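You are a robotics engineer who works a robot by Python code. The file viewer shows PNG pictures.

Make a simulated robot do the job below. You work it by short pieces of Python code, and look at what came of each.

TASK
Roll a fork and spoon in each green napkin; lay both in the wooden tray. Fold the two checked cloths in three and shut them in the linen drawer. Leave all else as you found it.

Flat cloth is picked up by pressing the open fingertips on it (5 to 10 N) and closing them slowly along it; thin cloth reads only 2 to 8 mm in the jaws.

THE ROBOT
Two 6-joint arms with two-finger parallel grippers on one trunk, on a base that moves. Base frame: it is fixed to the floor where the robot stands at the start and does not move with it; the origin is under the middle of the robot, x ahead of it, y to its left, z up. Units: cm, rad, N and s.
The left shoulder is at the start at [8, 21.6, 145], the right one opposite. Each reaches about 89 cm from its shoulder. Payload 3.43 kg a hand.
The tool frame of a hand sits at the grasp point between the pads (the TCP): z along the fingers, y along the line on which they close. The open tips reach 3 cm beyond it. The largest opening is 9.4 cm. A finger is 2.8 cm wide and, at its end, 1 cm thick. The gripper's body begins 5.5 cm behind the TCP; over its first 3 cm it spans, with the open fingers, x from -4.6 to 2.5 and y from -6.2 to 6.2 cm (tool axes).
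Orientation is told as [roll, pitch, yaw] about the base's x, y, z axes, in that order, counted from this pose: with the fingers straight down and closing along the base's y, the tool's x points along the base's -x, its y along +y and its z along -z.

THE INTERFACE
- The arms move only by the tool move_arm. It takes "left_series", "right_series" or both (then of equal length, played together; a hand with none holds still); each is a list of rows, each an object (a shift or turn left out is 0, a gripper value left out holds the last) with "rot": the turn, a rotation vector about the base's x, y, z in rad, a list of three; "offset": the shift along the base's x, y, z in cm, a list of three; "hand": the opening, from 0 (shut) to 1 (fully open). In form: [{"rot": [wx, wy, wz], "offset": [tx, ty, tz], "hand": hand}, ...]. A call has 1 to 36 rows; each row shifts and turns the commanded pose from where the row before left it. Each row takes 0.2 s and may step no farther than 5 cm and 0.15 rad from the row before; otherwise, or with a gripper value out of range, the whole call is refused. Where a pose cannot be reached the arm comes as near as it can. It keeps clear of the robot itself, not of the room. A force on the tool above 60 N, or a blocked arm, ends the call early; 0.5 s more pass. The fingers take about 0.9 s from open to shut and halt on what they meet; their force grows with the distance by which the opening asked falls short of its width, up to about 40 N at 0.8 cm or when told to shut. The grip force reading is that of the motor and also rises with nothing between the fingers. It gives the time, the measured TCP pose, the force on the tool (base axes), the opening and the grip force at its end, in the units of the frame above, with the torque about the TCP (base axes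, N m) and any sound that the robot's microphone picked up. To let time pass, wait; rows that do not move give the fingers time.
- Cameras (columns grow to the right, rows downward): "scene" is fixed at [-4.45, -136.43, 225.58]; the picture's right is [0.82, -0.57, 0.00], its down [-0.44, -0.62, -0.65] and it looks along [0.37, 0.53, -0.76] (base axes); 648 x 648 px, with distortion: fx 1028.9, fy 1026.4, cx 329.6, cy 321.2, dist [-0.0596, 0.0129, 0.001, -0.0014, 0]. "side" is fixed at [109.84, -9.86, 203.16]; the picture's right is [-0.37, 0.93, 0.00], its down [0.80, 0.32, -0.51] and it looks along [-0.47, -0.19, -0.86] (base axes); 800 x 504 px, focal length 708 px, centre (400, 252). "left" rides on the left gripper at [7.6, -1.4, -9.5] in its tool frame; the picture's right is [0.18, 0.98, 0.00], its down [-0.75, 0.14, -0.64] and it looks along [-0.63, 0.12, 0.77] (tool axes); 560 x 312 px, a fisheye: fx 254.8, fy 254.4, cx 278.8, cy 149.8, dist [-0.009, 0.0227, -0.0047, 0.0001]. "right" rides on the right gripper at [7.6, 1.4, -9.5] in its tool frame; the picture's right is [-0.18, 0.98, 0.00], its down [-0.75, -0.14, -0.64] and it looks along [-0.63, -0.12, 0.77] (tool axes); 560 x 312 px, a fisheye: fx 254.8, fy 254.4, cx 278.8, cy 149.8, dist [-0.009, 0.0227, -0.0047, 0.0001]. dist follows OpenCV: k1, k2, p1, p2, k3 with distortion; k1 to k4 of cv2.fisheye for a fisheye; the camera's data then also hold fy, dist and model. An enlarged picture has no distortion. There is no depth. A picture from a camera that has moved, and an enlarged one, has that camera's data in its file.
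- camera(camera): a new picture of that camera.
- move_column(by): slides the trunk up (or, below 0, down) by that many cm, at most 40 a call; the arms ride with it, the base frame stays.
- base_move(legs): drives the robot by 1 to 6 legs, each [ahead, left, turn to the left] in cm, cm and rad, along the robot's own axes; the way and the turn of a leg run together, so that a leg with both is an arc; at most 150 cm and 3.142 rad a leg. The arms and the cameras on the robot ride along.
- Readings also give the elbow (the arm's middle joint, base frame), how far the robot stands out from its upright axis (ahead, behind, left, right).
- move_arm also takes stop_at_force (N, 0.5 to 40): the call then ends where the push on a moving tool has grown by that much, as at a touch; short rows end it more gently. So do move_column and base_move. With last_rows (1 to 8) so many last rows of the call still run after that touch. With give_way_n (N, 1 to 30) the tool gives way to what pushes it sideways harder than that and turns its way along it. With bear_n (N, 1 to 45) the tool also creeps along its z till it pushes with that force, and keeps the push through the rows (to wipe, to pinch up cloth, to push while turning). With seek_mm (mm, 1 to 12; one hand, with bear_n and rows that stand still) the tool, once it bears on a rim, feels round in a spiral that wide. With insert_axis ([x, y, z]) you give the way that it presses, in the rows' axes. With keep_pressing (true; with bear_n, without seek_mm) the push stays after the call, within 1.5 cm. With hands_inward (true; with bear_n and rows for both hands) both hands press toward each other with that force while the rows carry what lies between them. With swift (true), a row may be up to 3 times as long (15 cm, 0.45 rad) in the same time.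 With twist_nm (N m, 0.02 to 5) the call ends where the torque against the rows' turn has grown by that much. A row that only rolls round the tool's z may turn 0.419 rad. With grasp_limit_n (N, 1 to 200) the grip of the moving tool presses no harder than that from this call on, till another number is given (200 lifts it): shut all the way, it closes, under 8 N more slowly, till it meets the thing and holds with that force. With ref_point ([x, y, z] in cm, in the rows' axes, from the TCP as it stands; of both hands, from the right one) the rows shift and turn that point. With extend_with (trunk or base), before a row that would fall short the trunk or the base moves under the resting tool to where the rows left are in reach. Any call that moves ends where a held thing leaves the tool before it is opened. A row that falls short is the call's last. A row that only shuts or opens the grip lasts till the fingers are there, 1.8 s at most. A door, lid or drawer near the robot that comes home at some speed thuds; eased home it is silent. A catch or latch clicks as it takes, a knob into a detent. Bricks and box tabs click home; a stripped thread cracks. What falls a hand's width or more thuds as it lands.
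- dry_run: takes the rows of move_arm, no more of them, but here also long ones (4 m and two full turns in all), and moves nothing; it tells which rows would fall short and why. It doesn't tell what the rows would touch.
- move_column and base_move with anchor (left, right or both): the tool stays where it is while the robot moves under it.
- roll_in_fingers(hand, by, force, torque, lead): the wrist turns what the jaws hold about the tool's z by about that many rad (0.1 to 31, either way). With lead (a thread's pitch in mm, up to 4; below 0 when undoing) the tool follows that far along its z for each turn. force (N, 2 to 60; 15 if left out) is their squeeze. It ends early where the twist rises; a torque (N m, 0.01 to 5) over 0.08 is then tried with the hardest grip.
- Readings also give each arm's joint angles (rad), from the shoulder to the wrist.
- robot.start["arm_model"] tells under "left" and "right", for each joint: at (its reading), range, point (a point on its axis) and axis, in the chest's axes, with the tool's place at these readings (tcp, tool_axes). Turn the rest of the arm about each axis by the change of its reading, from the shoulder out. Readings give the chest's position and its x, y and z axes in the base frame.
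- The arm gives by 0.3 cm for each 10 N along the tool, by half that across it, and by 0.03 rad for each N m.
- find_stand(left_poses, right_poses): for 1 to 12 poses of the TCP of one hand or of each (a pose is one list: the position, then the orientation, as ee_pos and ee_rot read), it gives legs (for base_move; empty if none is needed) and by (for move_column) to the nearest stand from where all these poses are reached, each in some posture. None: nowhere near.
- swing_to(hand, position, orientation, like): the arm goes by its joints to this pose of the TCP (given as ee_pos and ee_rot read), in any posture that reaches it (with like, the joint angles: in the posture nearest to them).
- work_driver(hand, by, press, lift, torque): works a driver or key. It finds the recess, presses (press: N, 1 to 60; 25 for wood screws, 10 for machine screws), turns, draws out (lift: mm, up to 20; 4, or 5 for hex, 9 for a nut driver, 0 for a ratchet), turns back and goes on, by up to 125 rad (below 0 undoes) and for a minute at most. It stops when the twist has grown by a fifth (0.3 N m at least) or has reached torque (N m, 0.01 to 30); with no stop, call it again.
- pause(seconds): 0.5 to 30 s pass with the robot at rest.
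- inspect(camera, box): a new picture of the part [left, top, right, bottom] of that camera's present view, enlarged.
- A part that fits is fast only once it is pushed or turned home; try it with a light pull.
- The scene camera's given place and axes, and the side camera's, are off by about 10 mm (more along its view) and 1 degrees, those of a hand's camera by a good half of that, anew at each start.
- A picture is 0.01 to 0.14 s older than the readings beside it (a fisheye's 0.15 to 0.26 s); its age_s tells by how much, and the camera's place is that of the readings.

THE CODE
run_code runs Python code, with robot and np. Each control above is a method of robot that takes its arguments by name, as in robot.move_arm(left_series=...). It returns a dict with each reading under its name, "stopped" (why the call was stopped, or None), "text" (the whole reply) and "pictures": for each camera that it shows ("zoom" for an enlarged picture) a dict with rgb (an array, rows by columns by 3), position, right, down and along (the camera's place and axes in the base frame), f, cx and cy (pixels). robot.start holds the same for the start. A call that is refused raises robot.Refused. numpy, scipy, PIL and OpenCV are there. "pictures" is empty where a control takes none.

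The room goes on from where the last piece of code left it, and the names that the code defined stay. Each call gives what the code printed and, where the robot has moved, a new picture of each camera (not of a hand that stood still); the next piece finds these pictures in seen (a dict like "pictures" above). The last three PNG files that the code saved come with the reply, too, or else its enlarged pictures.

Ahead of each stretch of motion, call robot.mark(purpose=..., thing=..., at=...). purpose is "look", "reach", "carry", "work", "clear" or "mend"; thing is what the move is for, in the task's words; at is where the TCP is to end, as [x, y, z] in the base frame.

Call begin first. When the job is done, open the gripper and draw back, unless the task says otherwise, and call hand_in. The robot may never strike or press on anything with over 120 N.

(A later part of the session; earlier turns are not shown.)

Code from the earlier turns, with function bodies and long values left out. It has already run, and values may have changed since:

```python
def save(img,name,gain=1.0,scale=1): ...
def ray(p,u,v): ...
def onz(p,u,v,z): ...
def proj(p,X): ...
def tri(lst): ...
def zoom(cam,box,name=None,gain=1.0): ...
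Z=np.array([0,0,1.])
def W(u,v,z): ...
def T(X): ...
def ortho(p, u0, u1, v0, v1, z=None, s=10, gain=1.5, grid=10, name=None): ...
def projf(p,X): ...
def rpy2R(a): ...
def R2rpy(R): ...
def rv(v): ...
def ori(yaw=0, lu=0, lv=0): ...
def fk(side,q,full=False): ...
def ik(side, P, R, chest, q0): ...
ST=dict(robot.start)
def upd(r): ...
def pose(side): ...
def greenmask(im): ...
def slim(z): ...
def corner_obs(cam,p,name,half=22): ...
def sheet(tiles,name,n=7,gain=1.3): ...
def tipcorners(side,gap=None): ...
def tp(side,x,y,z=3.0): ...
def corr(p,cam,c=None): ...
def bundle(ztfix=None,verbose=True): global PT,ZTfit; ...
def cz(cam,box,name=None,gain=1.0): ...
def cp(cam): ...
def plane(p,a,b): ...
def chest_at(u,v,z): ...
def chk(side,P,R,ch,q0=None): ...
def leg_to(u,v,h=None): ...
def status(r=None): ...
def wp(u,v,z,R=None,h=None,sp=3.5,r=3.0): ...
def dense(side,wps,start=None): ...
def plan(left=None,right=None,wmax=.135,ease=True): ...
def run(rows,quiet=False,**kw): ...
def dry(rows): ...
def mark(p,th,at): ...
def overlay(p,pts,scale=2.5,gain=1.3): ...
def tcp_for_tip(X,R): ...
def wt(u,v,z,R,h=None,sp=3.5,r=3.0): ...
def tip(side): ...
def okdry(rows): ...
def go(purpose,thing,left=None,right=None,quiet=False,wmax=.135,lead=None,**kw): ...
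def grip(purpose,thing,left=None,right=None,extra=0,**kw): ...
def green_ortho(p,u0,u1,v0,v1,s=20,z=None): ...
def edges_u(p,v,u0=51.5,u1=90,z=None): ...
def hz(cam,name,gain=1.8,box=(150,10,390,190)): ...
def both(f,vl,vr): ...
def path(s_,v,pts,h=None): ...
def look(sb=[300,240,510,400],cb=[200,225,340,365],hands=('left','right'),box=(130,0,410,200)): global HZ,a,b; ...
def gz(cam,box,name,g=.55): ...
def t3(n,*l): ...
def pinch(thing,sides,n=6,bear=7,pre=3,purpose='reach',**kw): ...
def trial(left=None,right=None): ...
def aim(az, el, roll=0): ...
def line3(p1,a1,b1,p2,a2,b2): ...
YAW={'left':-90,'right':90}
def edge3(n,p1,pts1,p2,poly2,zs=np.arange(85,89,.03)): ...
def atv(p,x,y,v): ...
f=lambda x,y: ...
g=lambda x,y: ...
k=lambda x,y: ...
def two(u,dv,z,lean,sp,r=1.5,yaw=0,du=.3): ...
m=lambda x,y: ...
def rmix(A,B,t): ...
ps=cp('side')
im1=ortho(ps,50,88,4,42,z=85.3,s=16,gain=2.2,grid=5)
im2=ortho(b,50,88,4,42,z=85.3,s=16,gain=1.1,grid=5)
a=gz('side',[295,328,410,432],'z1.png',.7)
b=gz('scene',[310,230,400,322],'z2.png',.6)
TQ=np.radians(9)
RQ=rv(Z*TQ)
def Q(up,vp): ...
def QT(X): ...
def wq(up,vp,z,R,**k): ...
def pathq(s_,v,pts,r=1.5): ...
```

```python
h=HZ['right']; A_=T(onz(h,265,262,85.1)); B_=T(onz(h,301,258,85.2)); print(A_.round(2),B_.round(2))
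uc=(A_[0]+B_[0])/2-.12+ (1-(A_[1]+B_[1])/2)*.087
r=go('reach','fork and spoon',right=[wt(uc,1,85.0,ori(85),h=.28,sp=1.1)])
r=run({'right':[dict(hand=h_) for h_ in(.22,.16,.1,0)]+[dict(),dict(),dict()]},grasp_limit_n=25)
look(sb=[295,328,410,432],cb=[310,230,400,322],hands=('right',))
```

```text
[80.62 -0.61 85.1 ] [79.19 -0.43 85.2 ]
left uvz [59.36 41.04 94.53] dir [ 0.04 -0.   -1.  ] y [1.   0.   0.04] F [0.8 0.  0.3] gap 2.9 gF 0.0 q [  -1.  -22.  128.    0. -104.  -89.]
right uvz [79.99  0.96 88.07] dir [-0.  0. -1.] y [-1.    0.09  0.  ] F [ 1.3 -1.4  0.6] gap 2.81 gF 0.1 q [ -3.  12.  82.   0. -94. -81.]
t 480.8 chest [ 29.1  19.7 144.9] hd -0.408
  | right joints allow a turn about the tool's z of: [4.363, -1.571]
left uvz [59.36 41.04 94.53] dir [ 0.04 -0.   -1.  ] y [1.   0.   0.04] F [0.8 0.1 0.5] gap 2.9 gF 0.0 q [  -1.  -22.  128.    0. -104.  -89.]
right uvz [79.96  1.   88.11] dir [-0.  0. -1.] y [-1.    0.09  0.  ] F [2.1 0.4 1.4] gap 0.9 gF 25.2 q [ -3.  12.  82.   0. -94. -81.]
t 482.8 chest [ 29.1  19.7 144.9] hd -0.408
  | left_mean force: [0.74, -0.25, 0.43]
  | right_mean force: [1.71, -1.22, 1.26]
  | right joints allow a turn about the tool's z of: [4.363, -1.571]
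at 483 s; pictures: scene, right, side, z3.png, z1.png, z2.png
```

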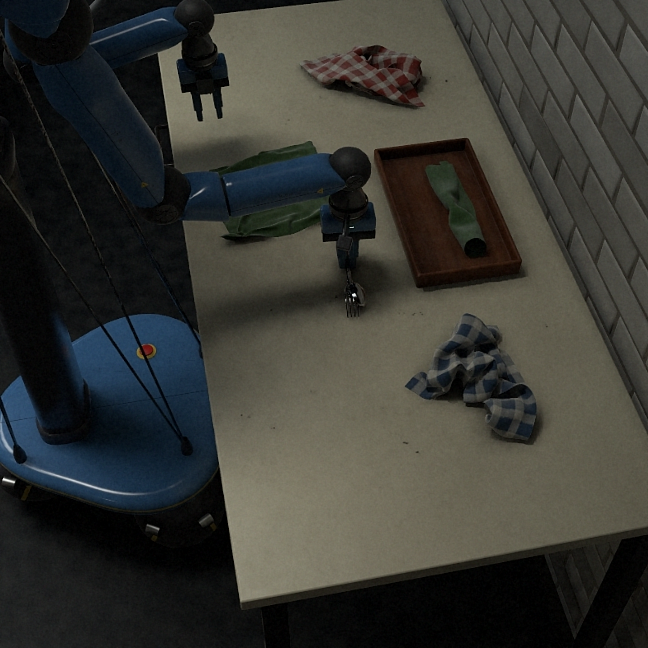

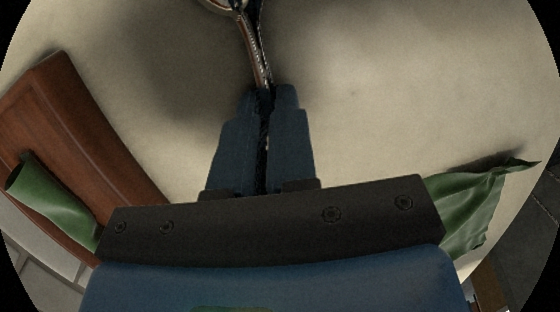

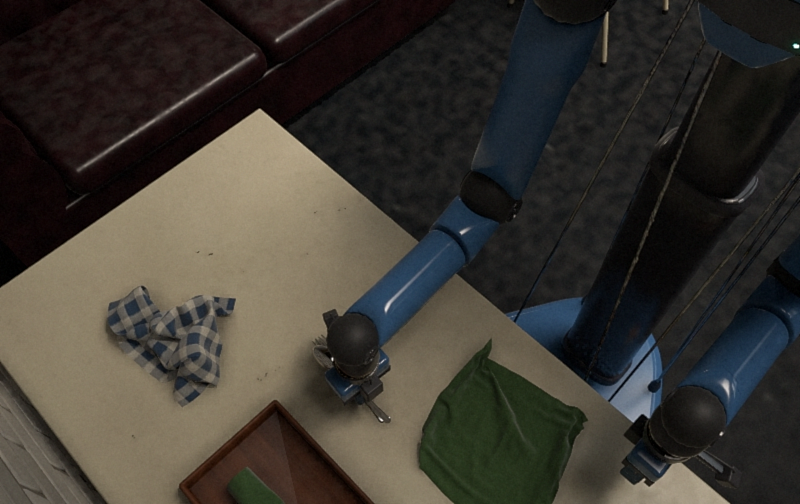

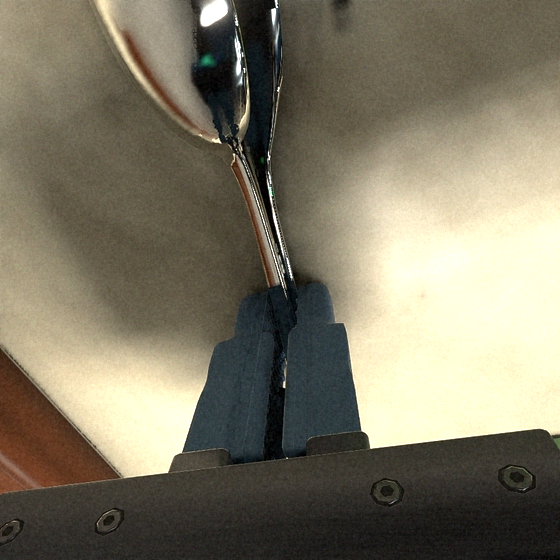

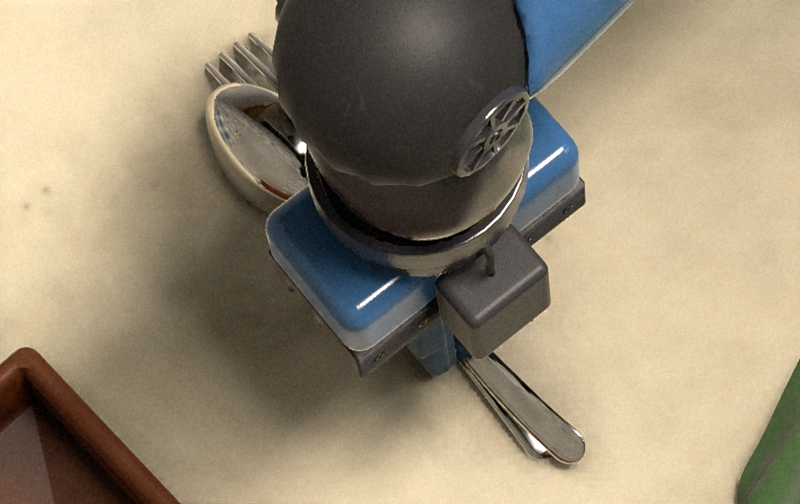

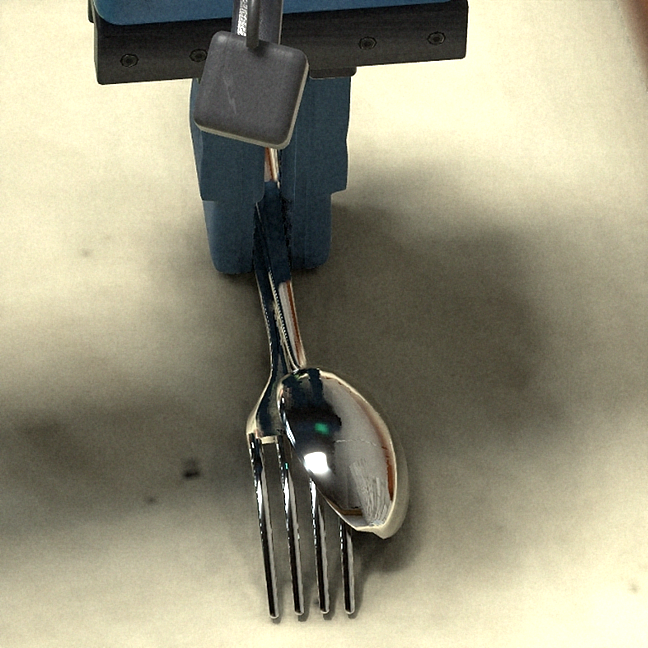

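```python
t0=tip('right')
r=go('carry','fork and spoon',right=[wt(t0[0],t0[1],88.2,ori(85),sp=.8)])
look(sb=[295,328,410,432],cb=[310,220,405,322],hands=('right',))
```

```text
left uvz [59.37 41.04 94.53] dir [ 0.04 -0.   -1.  ] y [1.   0.   0.04] F [0.8 0.  0.4] gap 2.9 gF 0.0 q [  -1.  -22.  128.    0. -104.  -89.]
right uvz [80.    0.99 91.17] dir [-0.  0. -1.] y [-1.    0.09  0.  ] F [ 2.4  0.5 -1.6] gap 0.9 gF 24.7 q [ -3.  12.  87.   0. -99. -81.]
t 484.1 chest [ 29.1  19.7 144.9] hd -0.408
  | right joints allow a turn about the tool's z of: [4.363, -1.571]
at 484 s; pictures: scene, right, side, z3.png, z1.png, z2.png
```

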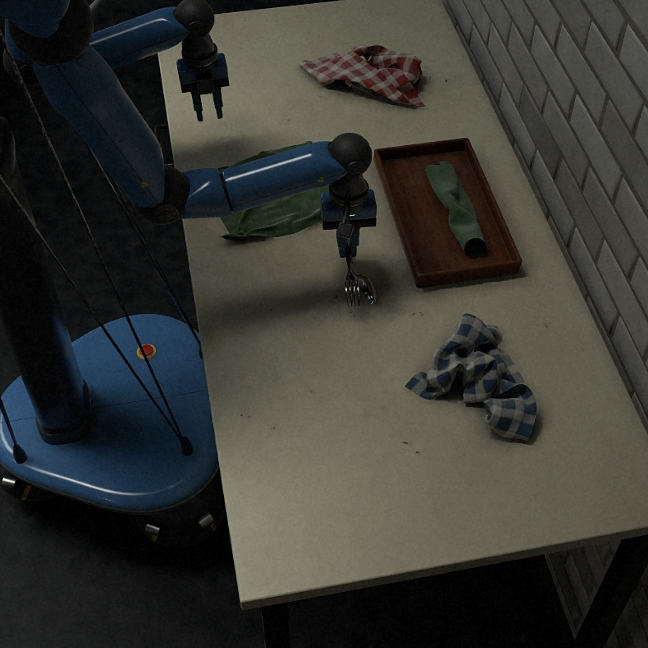

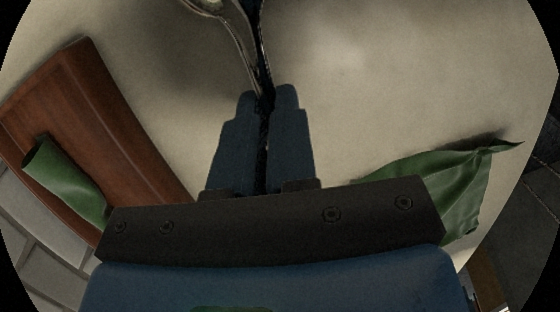

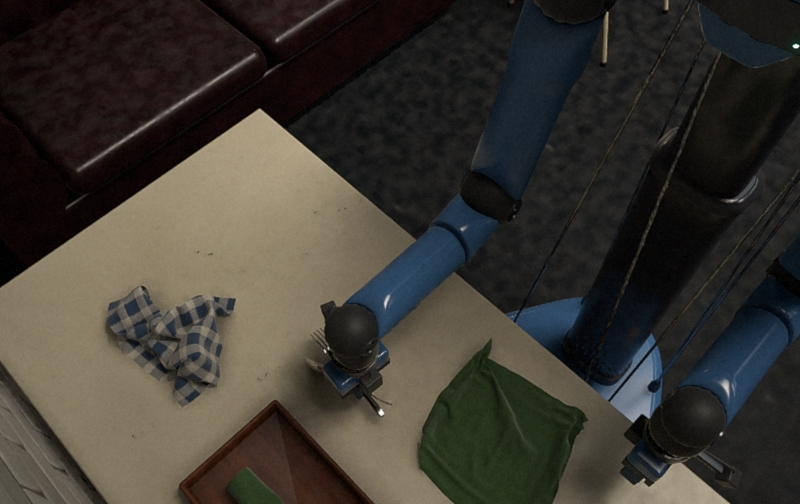

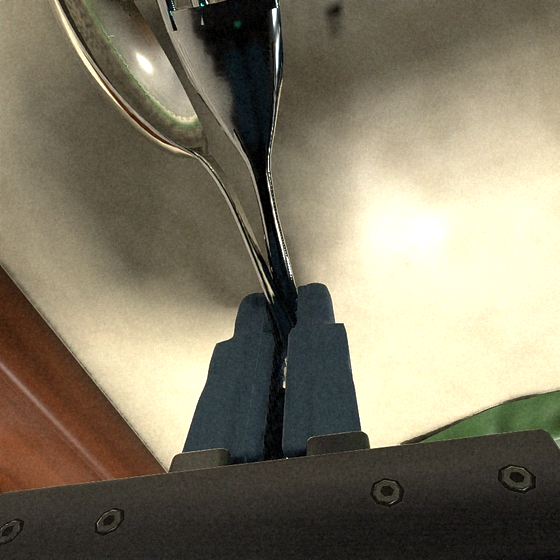

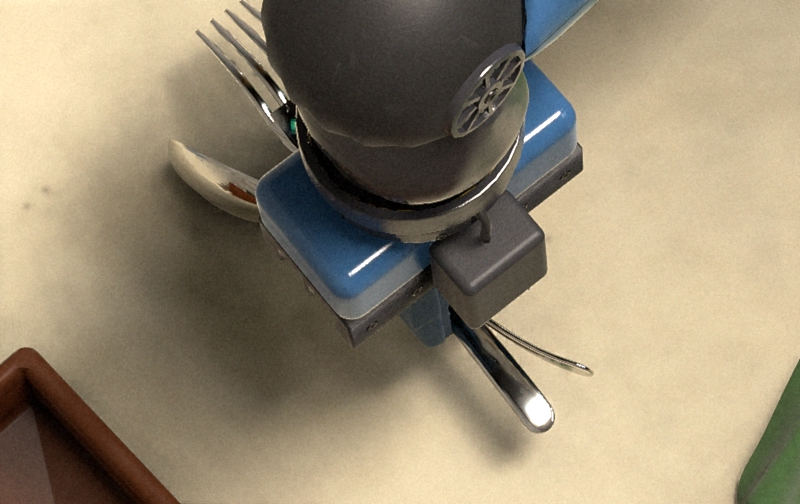

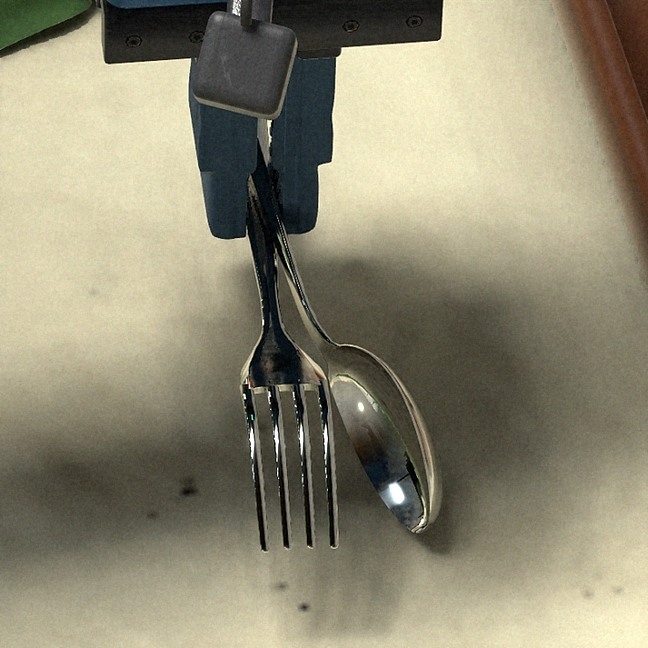

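```python
r=go('mend','fork and spoon',right=[wt(79.7,1,85.3,ori(85,-3),sp=.8)],quiet=True)
r=grip('mend','fork and spoon',right=.36,quiet=True)
r=go('mend','fork and spoon',right=[wt(79.8,1,89,ori(85),h=.3,sp=1.8)])
look(sb=[295,328,410,432],cb=[310,220,405,322],hands=('right',))
```

```text
left uvz [59.36 41.04 94.53] dir [ 0.04 -0.   -1.  ] y [1.   0.   0.04] F [0.8 0.  0.4] gap 2.9 gF 0.1 q [  -1.  -22.  128.    0. -104.  -89.]
right uvz [79.82  1.   91.96] dir [-0. -0. -1.] y [-1.    0.09  0.  ] F [1.1 0.9 0.7] gap 2.81 gF 0.0 q [  -4.   12.   89.   -0. -101.  -81.]
t 487.7 chest [ 29.1  19.7 144.9] hd -0.408
  | right joints allow a turn about the tool's z of: [4.363, -1.571]
at 488 s; pictures: scene, right, side, z3.png, z1.png, z2.png
```

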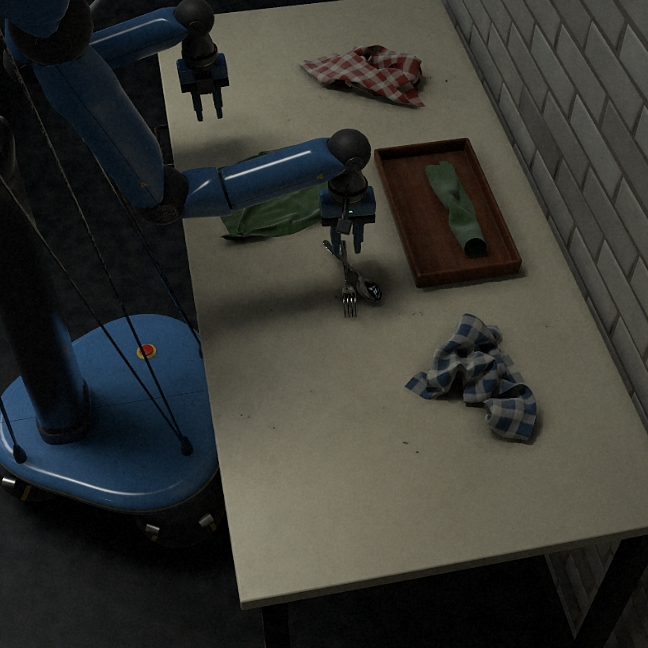

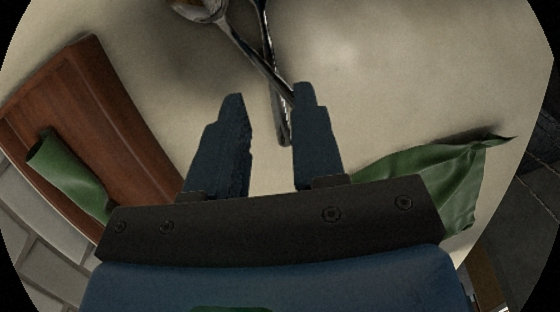

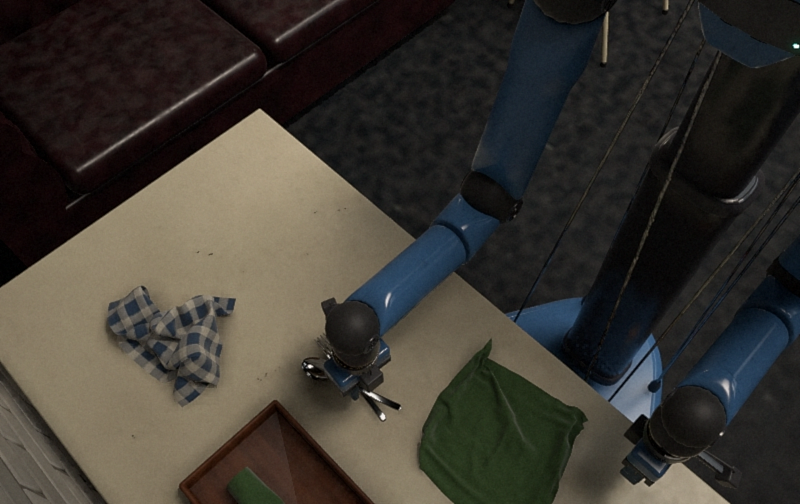

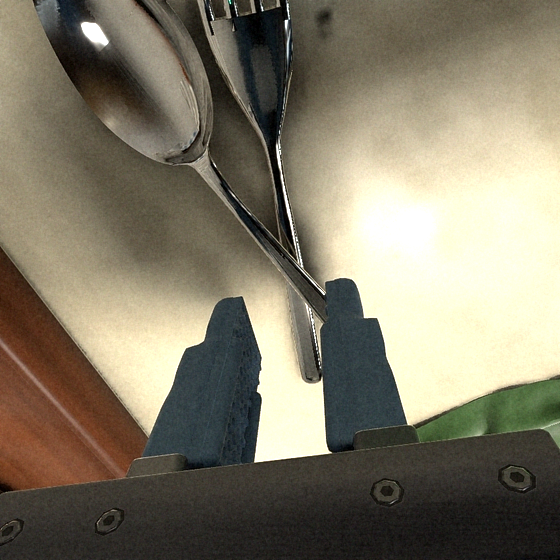

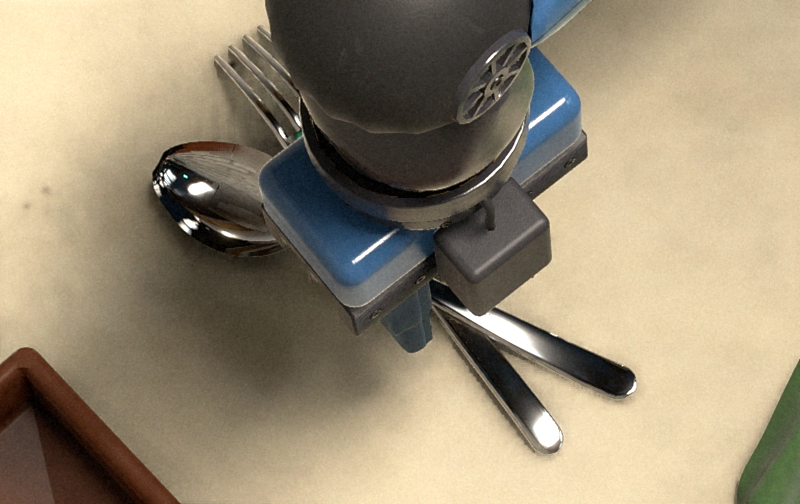

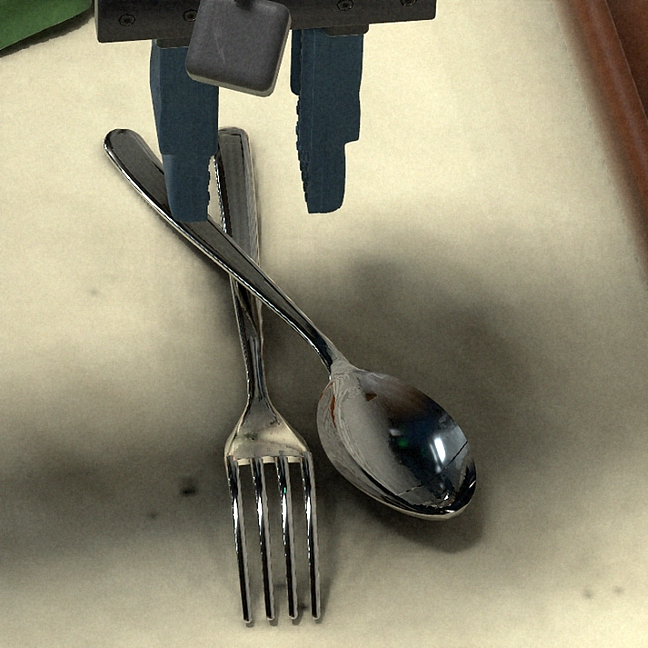

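```python
h=HZ['right']
s_tip=t3('spoon tip',(a,154,178),(b,463,510))
s_neck=t3('spoon neck',(h,200,163),(b,338,365))
s_end=t3('spoon end',(a,634,385),(b,112,133))
f1=t3('tine near',(a,259,28),(b,249,622)); f2=t3('tine far',(a,215,58),(b,315,617))
f_end=t3('fork end',(a,553,450),(b,231,129)); f_tip=(f1+f2)/2
t3('fork slot',(h,243,18),(b,268,459))
d=(s_end-s_tip);d[2]=0;d/=np.linalg.norm(d); ys=90+np.degrees(np.arctan2(-d[0],d[1])); G=s_tip+d*9.3; print(ys,G)
r=go('reach','spoon',right=[wt(G[0],G[1],87.8,ori(ys),h=.24,sp=1.8,r=.6),wt(G[0],G[1],85.5,ori(ys),h=.24,sp=1.2)],quiet=True)
r=grip('reach','spoon',right=0,extra=1,grasp_limit_n=22)
```

```text
spoon tip [ 83.8 -10.   86. ] [0.08, 0.08]
spoon neck [81.3 -4.5 86.8] [0.08, 0.08]
spoon end [76.9  7.3 85.2] [0.01, 0.01]
tine near [ 77.1 -12.1  85.1] [0.01, 0.01]
tine far [ 79.  -12.4  85.1] [0.06, 0.06]
fork end [80.5  7.  85.1] [0.01, 0.01]
fork slot [78.7 -7.4 86.5] [0.1, 0.1]
111.70473658175027 [80.34500946 -1.39079724 86.00820559]
left uvz [59.35 41.05 94.53] dir [ 0.04 -0.   -1.  ] y [1.   0.   0.04] F [0.9 0.  0.5] gap 2.9 gF 0.0 q [  -1.  -22.  128.    0. -104.  -89.]
right uvz [80.32 -1.41 88.52] dir [ 0. -0. -1.] y [-0.93 -0.37  0.  ] F [ 1.6 -1.2  1.7] gap 0.67 gF 25.5 q [  -0.   12.   82.   -0.  -94. -111.]
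t 490.8 chest [ 29.1  19.7 144.9] hd -0.408
  | left_mean force: [0.73, -0.29, 0.43]
  | right_mean force: [1.38, -1.75, 1.58]
  | right joints allow a turn about the tool's z of: [4.887, -1.047]
at 491 s; pictures: scene, right, side
```

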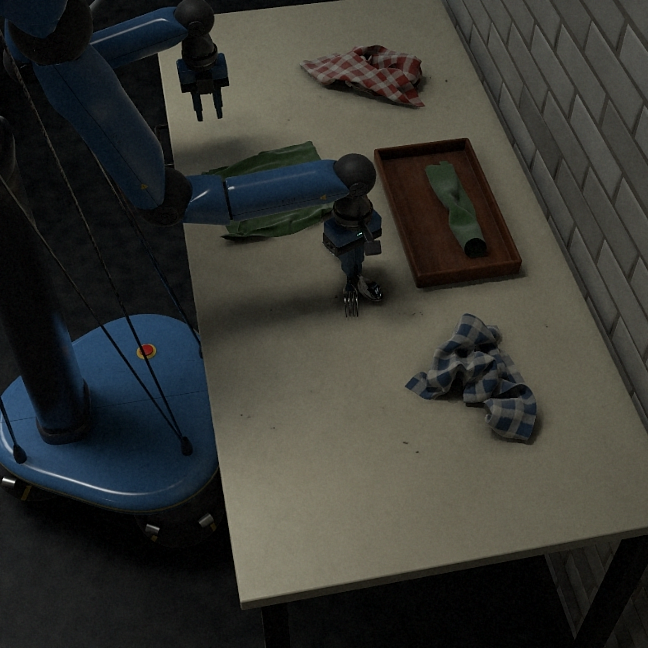

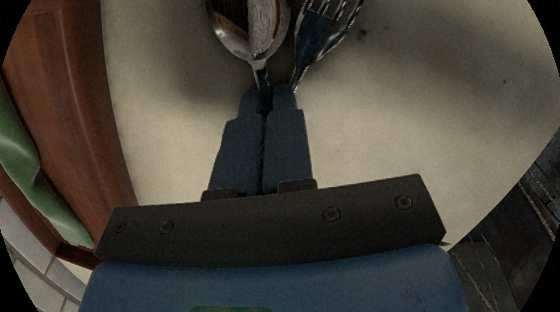

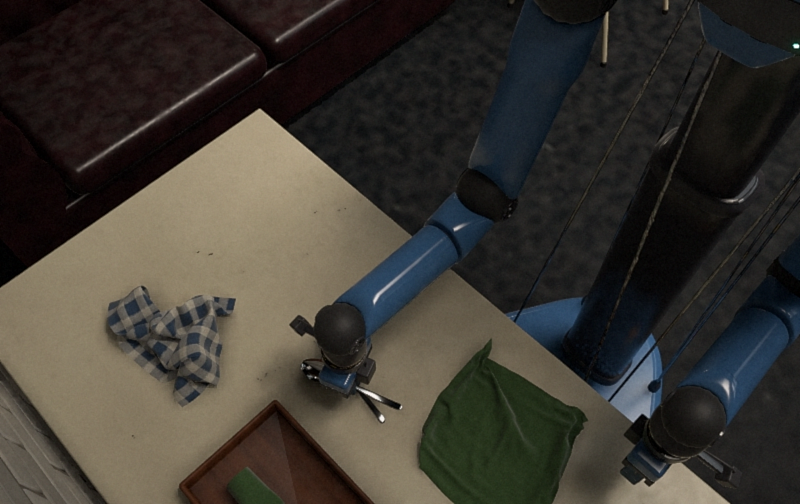

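```python
t0=tip('right')
Rt=[wt(t0[0],t0[1],90,ori(ys-6),sp=1.8,r=1.5),wt(77.5,7,90.6,ori(45),r=2),wt(74,16,90.6,ori(-20),r=2),wq(74.4,11.7,89.4,ori(-84),r=1),wq(74.4,11.7,87.6,ori(-90),sp=1.3)]
print(trial(None,Rt))
r=go('carry','spoon',right=Rt,wmax=.145)
look(sb=[400,330,620,504],cb=[215,115,375,255],hands=())
```

```text
(28, 'every row is in reach')
left uvz [59.37 41.04 94.52] dir [ 0.04 -0.   -1.  ] y [1.   0.   0.04] F [ 0.9 -0.1  0.5] gap 2.9 gF 0.0 q [  -1.  -22.  128.    0. -104.  -89.]
right uvz [71.73 23.24 90.58] dir [ 0. -0. -1.] y [0.99 0.16 0.  ] F [ 1.9 -0.4  1.5] gap 0.67 gF 25.4 q [-36.  11.  87.  -0. -98. 117.]
t 496.5 chest [ 29.1  19.7 144.9] hd -0.408
  | right joints allow a turn about the tool's z of: [0.873, -4.887]
at 497 s; pictures: scene, right, side, z1.png, z2.png
```

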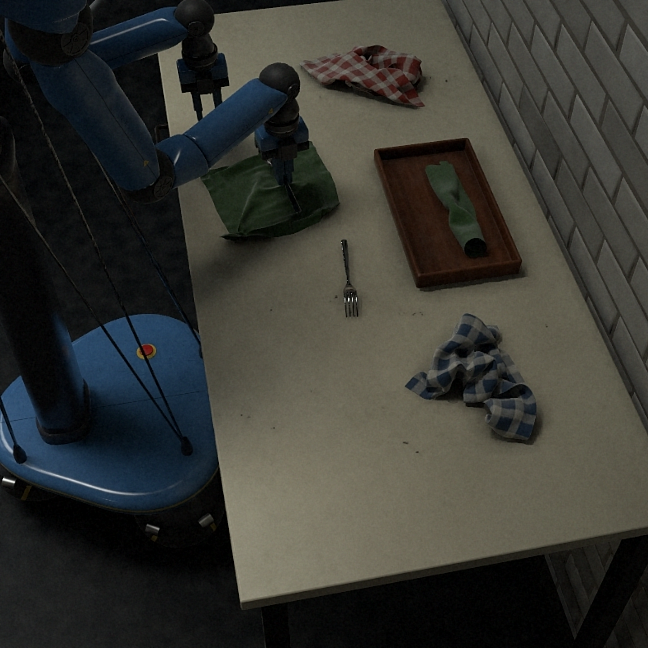

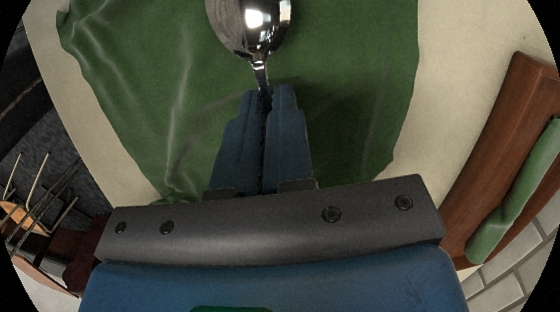

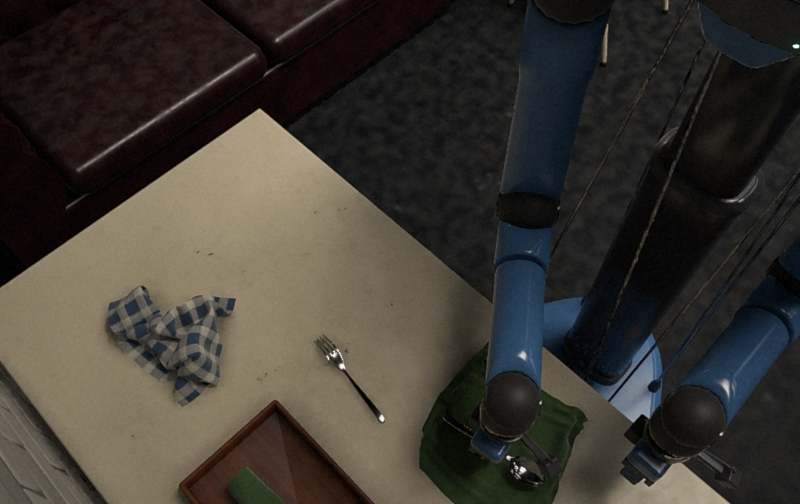

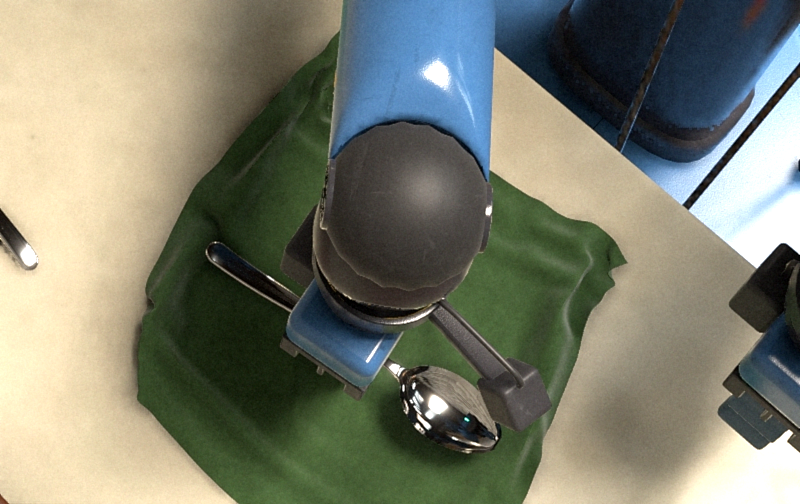

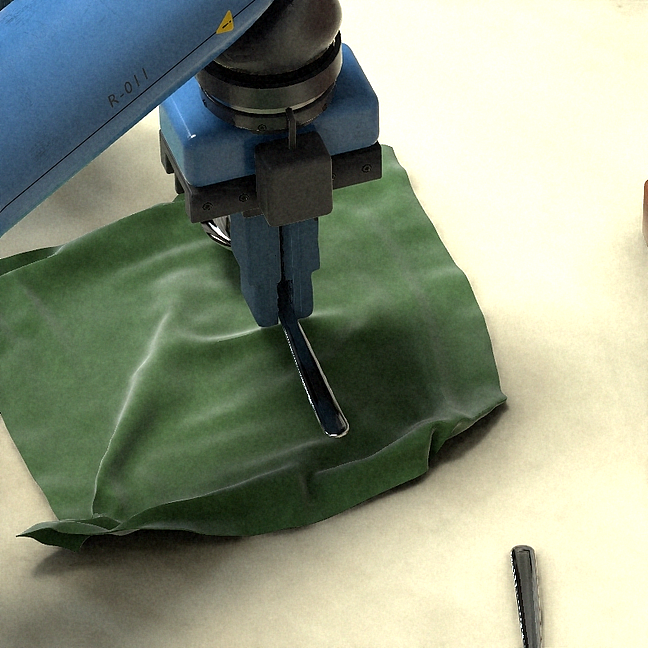

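```python
print(QT(t3('end',(a,208,248),(b,338,435))).round(1), QT(T(onz(a,500,438,88.2))).round(1))
r=go('carry','spoon',right=[wq(74.4,11.7,85.75,ori(-90),sp=1.0)],quiet=True)
r=grip('clear','spoon',right=.2,quiet=True)
df=(f_end-f_tip);df[2]=0;df/=np.linalg.norm(df); yf=-90+np.degrees(np.arctan2(-df[0],df[1])); G=f_tip+df*10.6; print(yf,G)
Rt=[wq(74.4,11.7,89.5,ori(-90),h=.22,sp=2,r=1.5),wt(77.5,6,90,ori(yf+4),h=.26,sp=3.5),wt(G[0],G[1],87.4,ori(yf),h=.26,sp=2.5)]
r=go('reach','fork',right=Rt)
look(sb=[400,330,620,504],cb=[215,115,375,255],hands=('right',))
```

```text
end [73.2 13.9 87.2] [0.1, 0.1]
[74.5  2.2 87.2] [74.2 21.  88.2]
-97.23562294107916 [79.35169761 -1.74290444 85.07051824]
left uvz [59.36 41.03 94.53] dir [ 0.04 -0.   -1.  ] y [1.   0.   0.04] F [0.6 0.1 0.5] gap 2.9 gF 0.1 q [  -1.  -22.  128.    0. -104.  -89.]
right uvz [79.36 -1.87 90.4 ] dir [-0.  0. -1.] y [ 0.99 -0.12 -0.  ] F [1.4 1.8 0.5] gap 2.46 gF 0.0 q [  0.  11.  88.   0. -98.  96.]
t 500.9 chest [ 29.1  19.7 144.9] hd -0.408
  | right joints allow a turn about the tool's z of: [1.222, -4.712]
at 501 s; pictures: scene, right, side, z3.png, z1.png, z2.png
```

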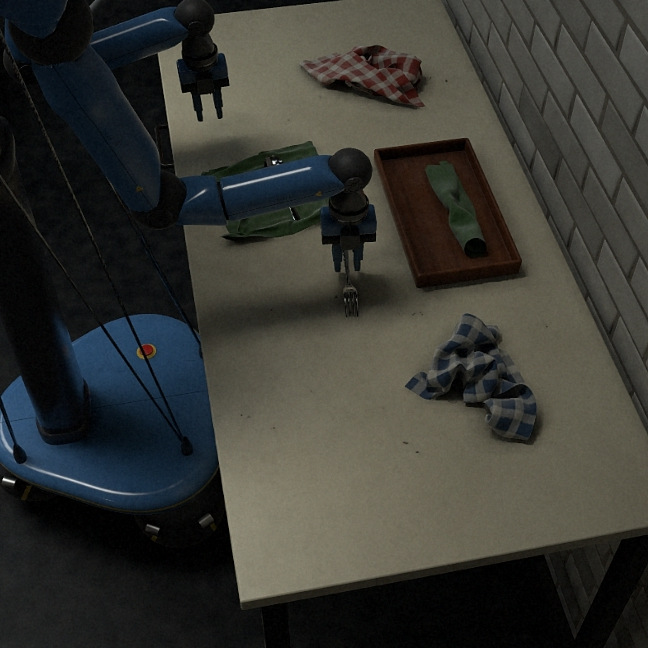

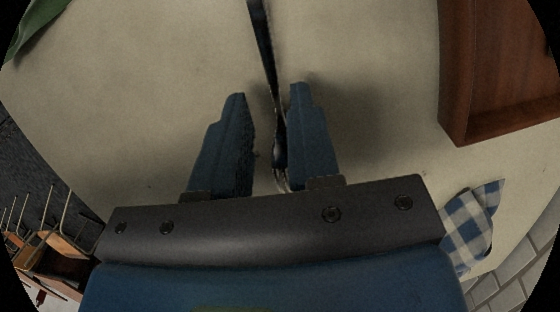

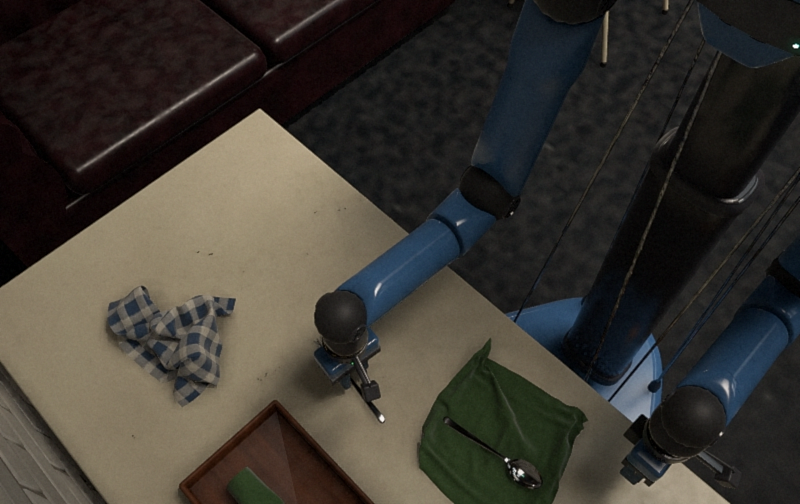

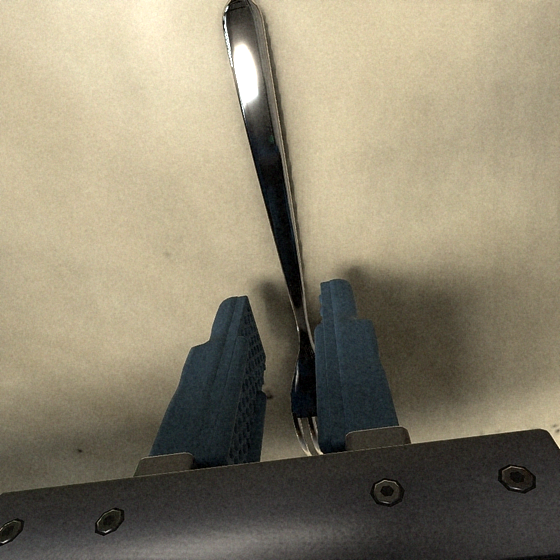

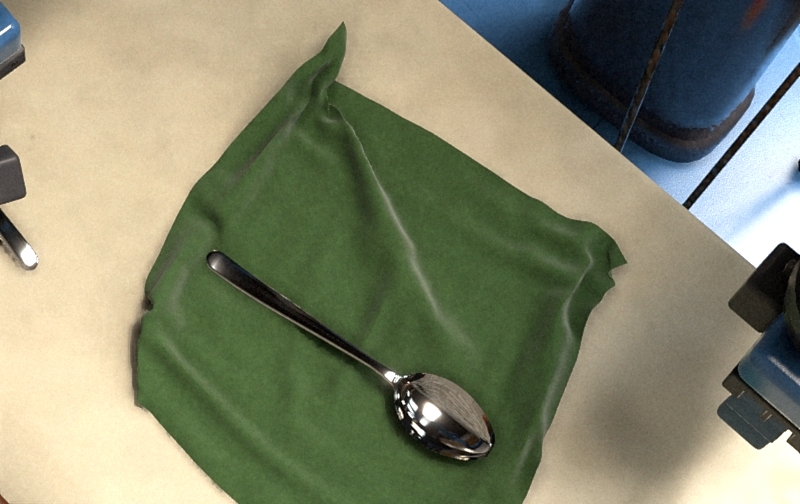

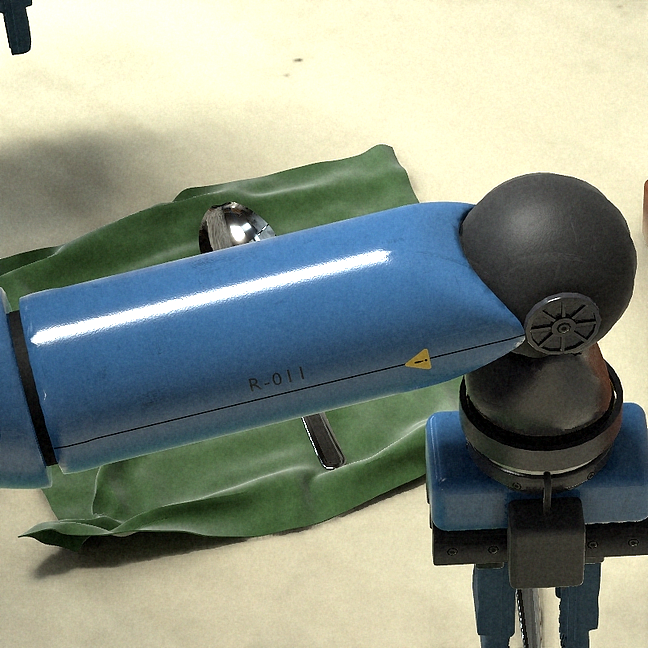

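```python
E_=QT(t3('end',(a,209,257),(b,333,467))); Tt=QT(t3('tip',(a,494,446),(b,226,204))); N_=QT(T(onz(a,397,380,86.7))); print(E_.round(2),N_.round(2),Tt.round(2))
h=HZ['right']; nf=np.array([df[1],-df[0],0]); off=[]
for x,y in[(243,5),(268,150),(293,270),(304,330)]:
    X=T(onz(h,x,y,85.2)); off.append((X-tip('right'))@nf); print(X.round(2),round(off[-1],2),round((X-tip('right'))@df,2))
t0=tip('right')+nf*np.mean(off[2:])
r=go('reach','fork',right=[wt(t0[0],t0[1],84.98,ori(yf),h=.2,sp=1.1)],quiet=True)
r=grip('reach','fork',right=0,extra=1,grasp_limit_n=22)
if ST['right_finger_gap']>.3:
    Rt=[wt(t0[0],t0[1],89.6,ori(yf),sp=1.6,r=1.5),wq(75,6,90,ori(-92,0,5),sp=3,r=2),wq(74.4,11.7,88.3,ori(-90,0,6.5),sp=1.8)]
    r=go('carry','fork',right=Rt)
look(sb=[420,385,560,504],cb=[245,145,335,235],hands=('right',))
```

```text
end [72.9 13.9 85.1] [0.13, 0.13]
tip [70.3 32.3 86.5] [0.25, 0.25]
[74.22  2.31 85.11] [74.41 14.84 86.7 ] [74.52 20.88 86.52]
[80.88  6.72 85.2 ] 0.43 8.7
[80.34  3.32 85.2 ] 0.32 5.26
[79.85 -0.81 85.2 ] 0.36 1.1
[79.46 -3.56 85.2 ] 0.32 -1.67
left uvz [59.35 41.05 94.53] dir [ 0.04 -0.   -1.  ] y [1.   0.   0.04] F [0.8 0.  0.4] gap 2.9 gF 0.1 q [  -1.  -22.  128.    0. -104.  -89.]
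right uvz [79.7  -1.81 88.02] dir [ 0.  0. -1.] y [ 0.99 -0.13  0.  ] F [1.4 0.7 2.7] gap 0.69 gF 34.1 q [  0.  11.  83.   0. -94.  98.]
t 503.5 chest [ 29.1  19.7 144.9] hd -0.408
  | left_mean force: [0.67, -0.28, 0.41]
  | right_mean force: [1.7, 0.0, 2.76]
  | right joints allow a turn about the tool's z of: [1.222, -4.712]
left uvz [59.36 41.05 94.53] dir [ 0.04 -0.   -1.  ] y [1.   0.   0.04] F [0.9 0.  0.4] gap 2.9 gF 0.1 q [  -1.  -22.  128.    0. -104.  -89.]
right uvz [71.68 22.97 91.3 ] dir [-0.02  0.11 -0.99] y [0.99 0.16 0.  ] F [ 3.7 -0.7 -0.1] gap 0.69 gF 33.8 q [-33.   9.  91.   6. -97. 114.]
t 506.7 chest [ 29.1  19.7 144.9] hd -0.408
  | right joints allow a turn about the tool's z of: [0.873, -4.887]
at 507 s; pictures: scene, right, side, z3.png, z1.png, z2.png
```

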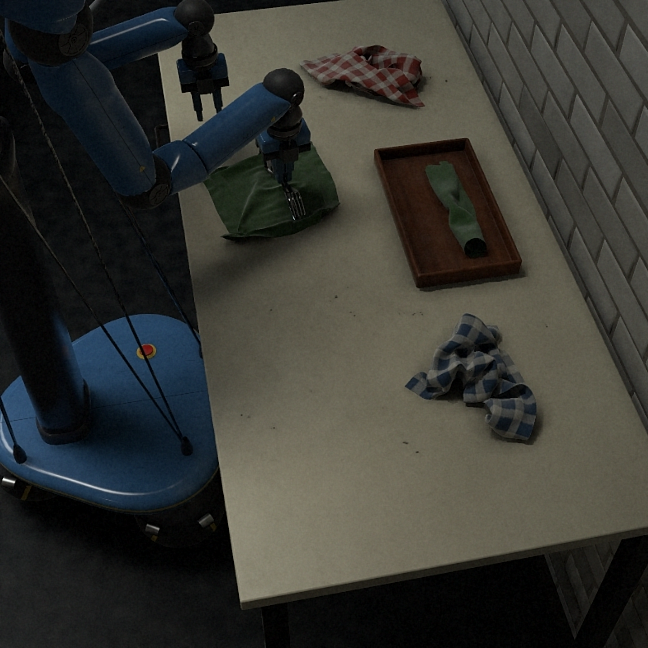

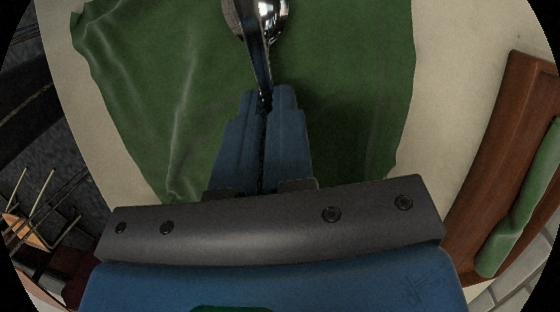

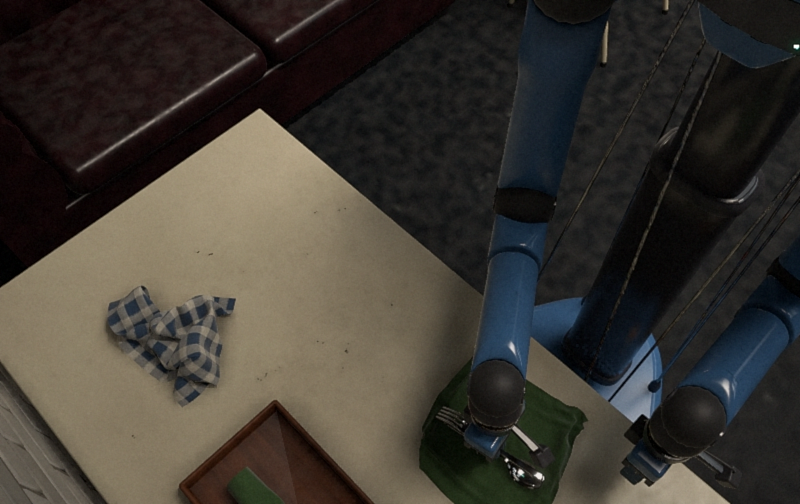

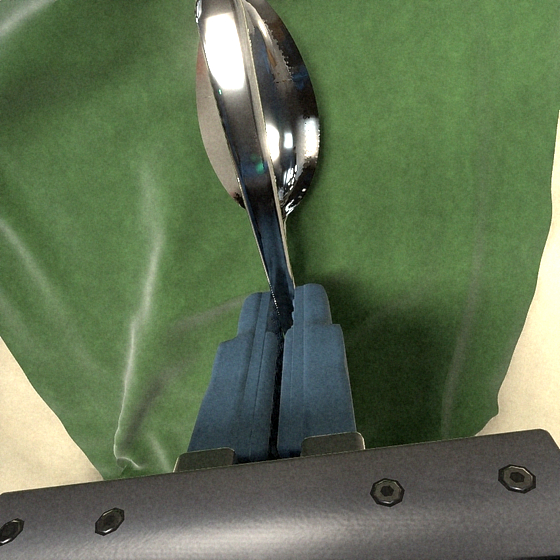

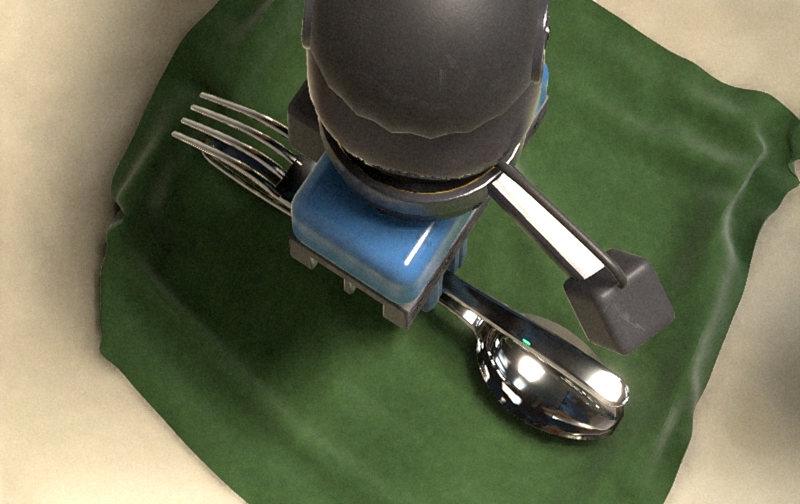

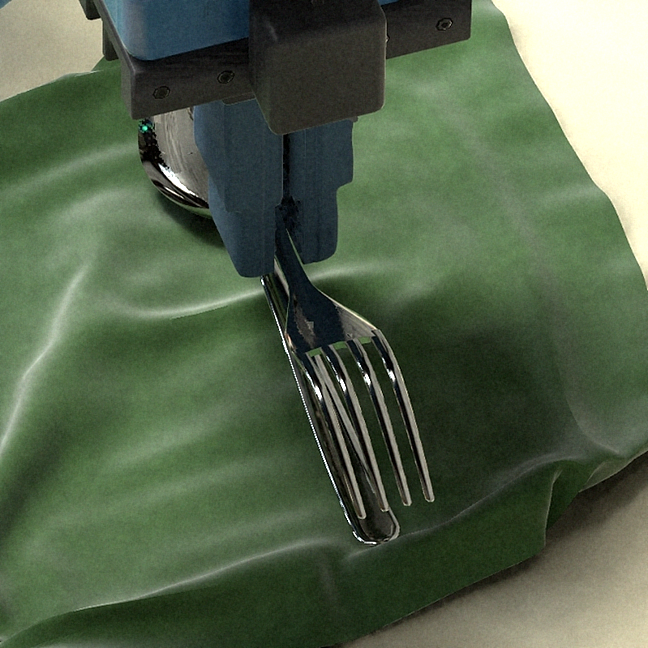

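```python
h=HZ['right']
n1=QT(t3('near tine',(a,201,95),(b,363,516))); n2=QT(t3('far tine',(a,173,133),(b,432,499))); print(n1.round(2),n2.round(2))
he=QT(t3('handle glint',(a,527,342),(h,260,167))); print(he.round(2), QT(T(onz(a,624,398,89.4))).round(2), QT(T(onz(h,214,0,89.3))).round(2), QT(tip('right')).round(2))
print('spoon neck',QT(T(onz(a,474,322,86.7))).round(2),'end',QT(T(onz(b,380,540,85.25))).round(2))
```

```text
near tine [72.3 12.8 87.3] [0.03, 0.03]
far tine [74.3 13.1 87.3] [0.01, 0.01]
[73.45  1.32 87.25] [75.38  1.3  87.28]
handle glint [71.  28.2 88.5] [0.13, 0.13]
[74.56 16.79 88.51] [74.43 20.6  89.4 ] [74.45 20.41 89.3 ] [74.39 11.81 88.32]
spoon neck [74.53 14.63 86.7 ] end [74.19  2.26 85.25]
at 507 s; pictures: none, as the robot has not moved
```

```python
pr=cp('right'); print([QT(T(onz(pr,x,y,85.2))).round(1) for x,y in[(411,5),(415,50),(413,85),(402,125),(395,160)]])
r=go('carry','fork',right=[wq(74.43,11.8,86.52,ori(-90,0,6.5),sp=.8)],quiet=True)
r=grip('clear','fork',right=.17,quiet=True)
YAW={'left':-90,'right':90}
Rt=[wq(74.43,11.6,90,ori(-88,0,3),h=.2,sp=1.6,r=1),wq(78,8,90.5,ori(0),h=.26,r=2),wq(82.2,6.3,89,ori(86),h=.26,r=1),wq(82.4,6.3,87.2,ori(90),h=.26,sp=1.5)]
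L=[wt(60,41,91.5,ori(-90,2),h=.26),wq(70,27,91.5,ori(-90),h=.26,r=3),wq(82.6,20.6,89,ori(-90),h=.26,r=1),wq(82.8,20.3,87.2,ori(-90),h=.26,sp=1.5)]
print(trial(L,Rt))
r=go('reach','green napkin',left=L,right=Rt,wmax=.145)
look(sb=[400,370,580,504],cb=[215,115,375,255])
```

```text
[array([84.6, 16.7, 85.2]), array([84.8, 13.6, 85.2]), array([84.7, 10.9, 85.2]), array([83.9,  7.6, 85.2]), array([83.6,  4.3, 85.2])]
(27, 'every row is in reach')
left uvz [78.64 32.99 90.27] dir [-0.  0. -1.] y [ 0.99  0.15 -0.  ] F [0.2 0.3 0.6] gap 2.6 gF 0.1 q [-12.  11.  87.  -0. -98. -70.]
right uvz [80.44 19.14 90.22] dir [ 0. -0. -1.] y [-0.99 -0.16  0.  ] F [ 2.  -1.2  1.6] gap 2.48 gF 0.0 q [-26.  21.  73.  -0. -94. -73.]
t 514.2 chest [ 29.1  19.7 145. ] hd -0.408
  | left joints allow a turn about the tool's z of: [1.745, -4.189]
  | right joints allow a turn about the tool's z of: [4.189, -1.571]
at 514 s; pictures: scene, right, left, side, z3.png, z1.png, z2.png
```

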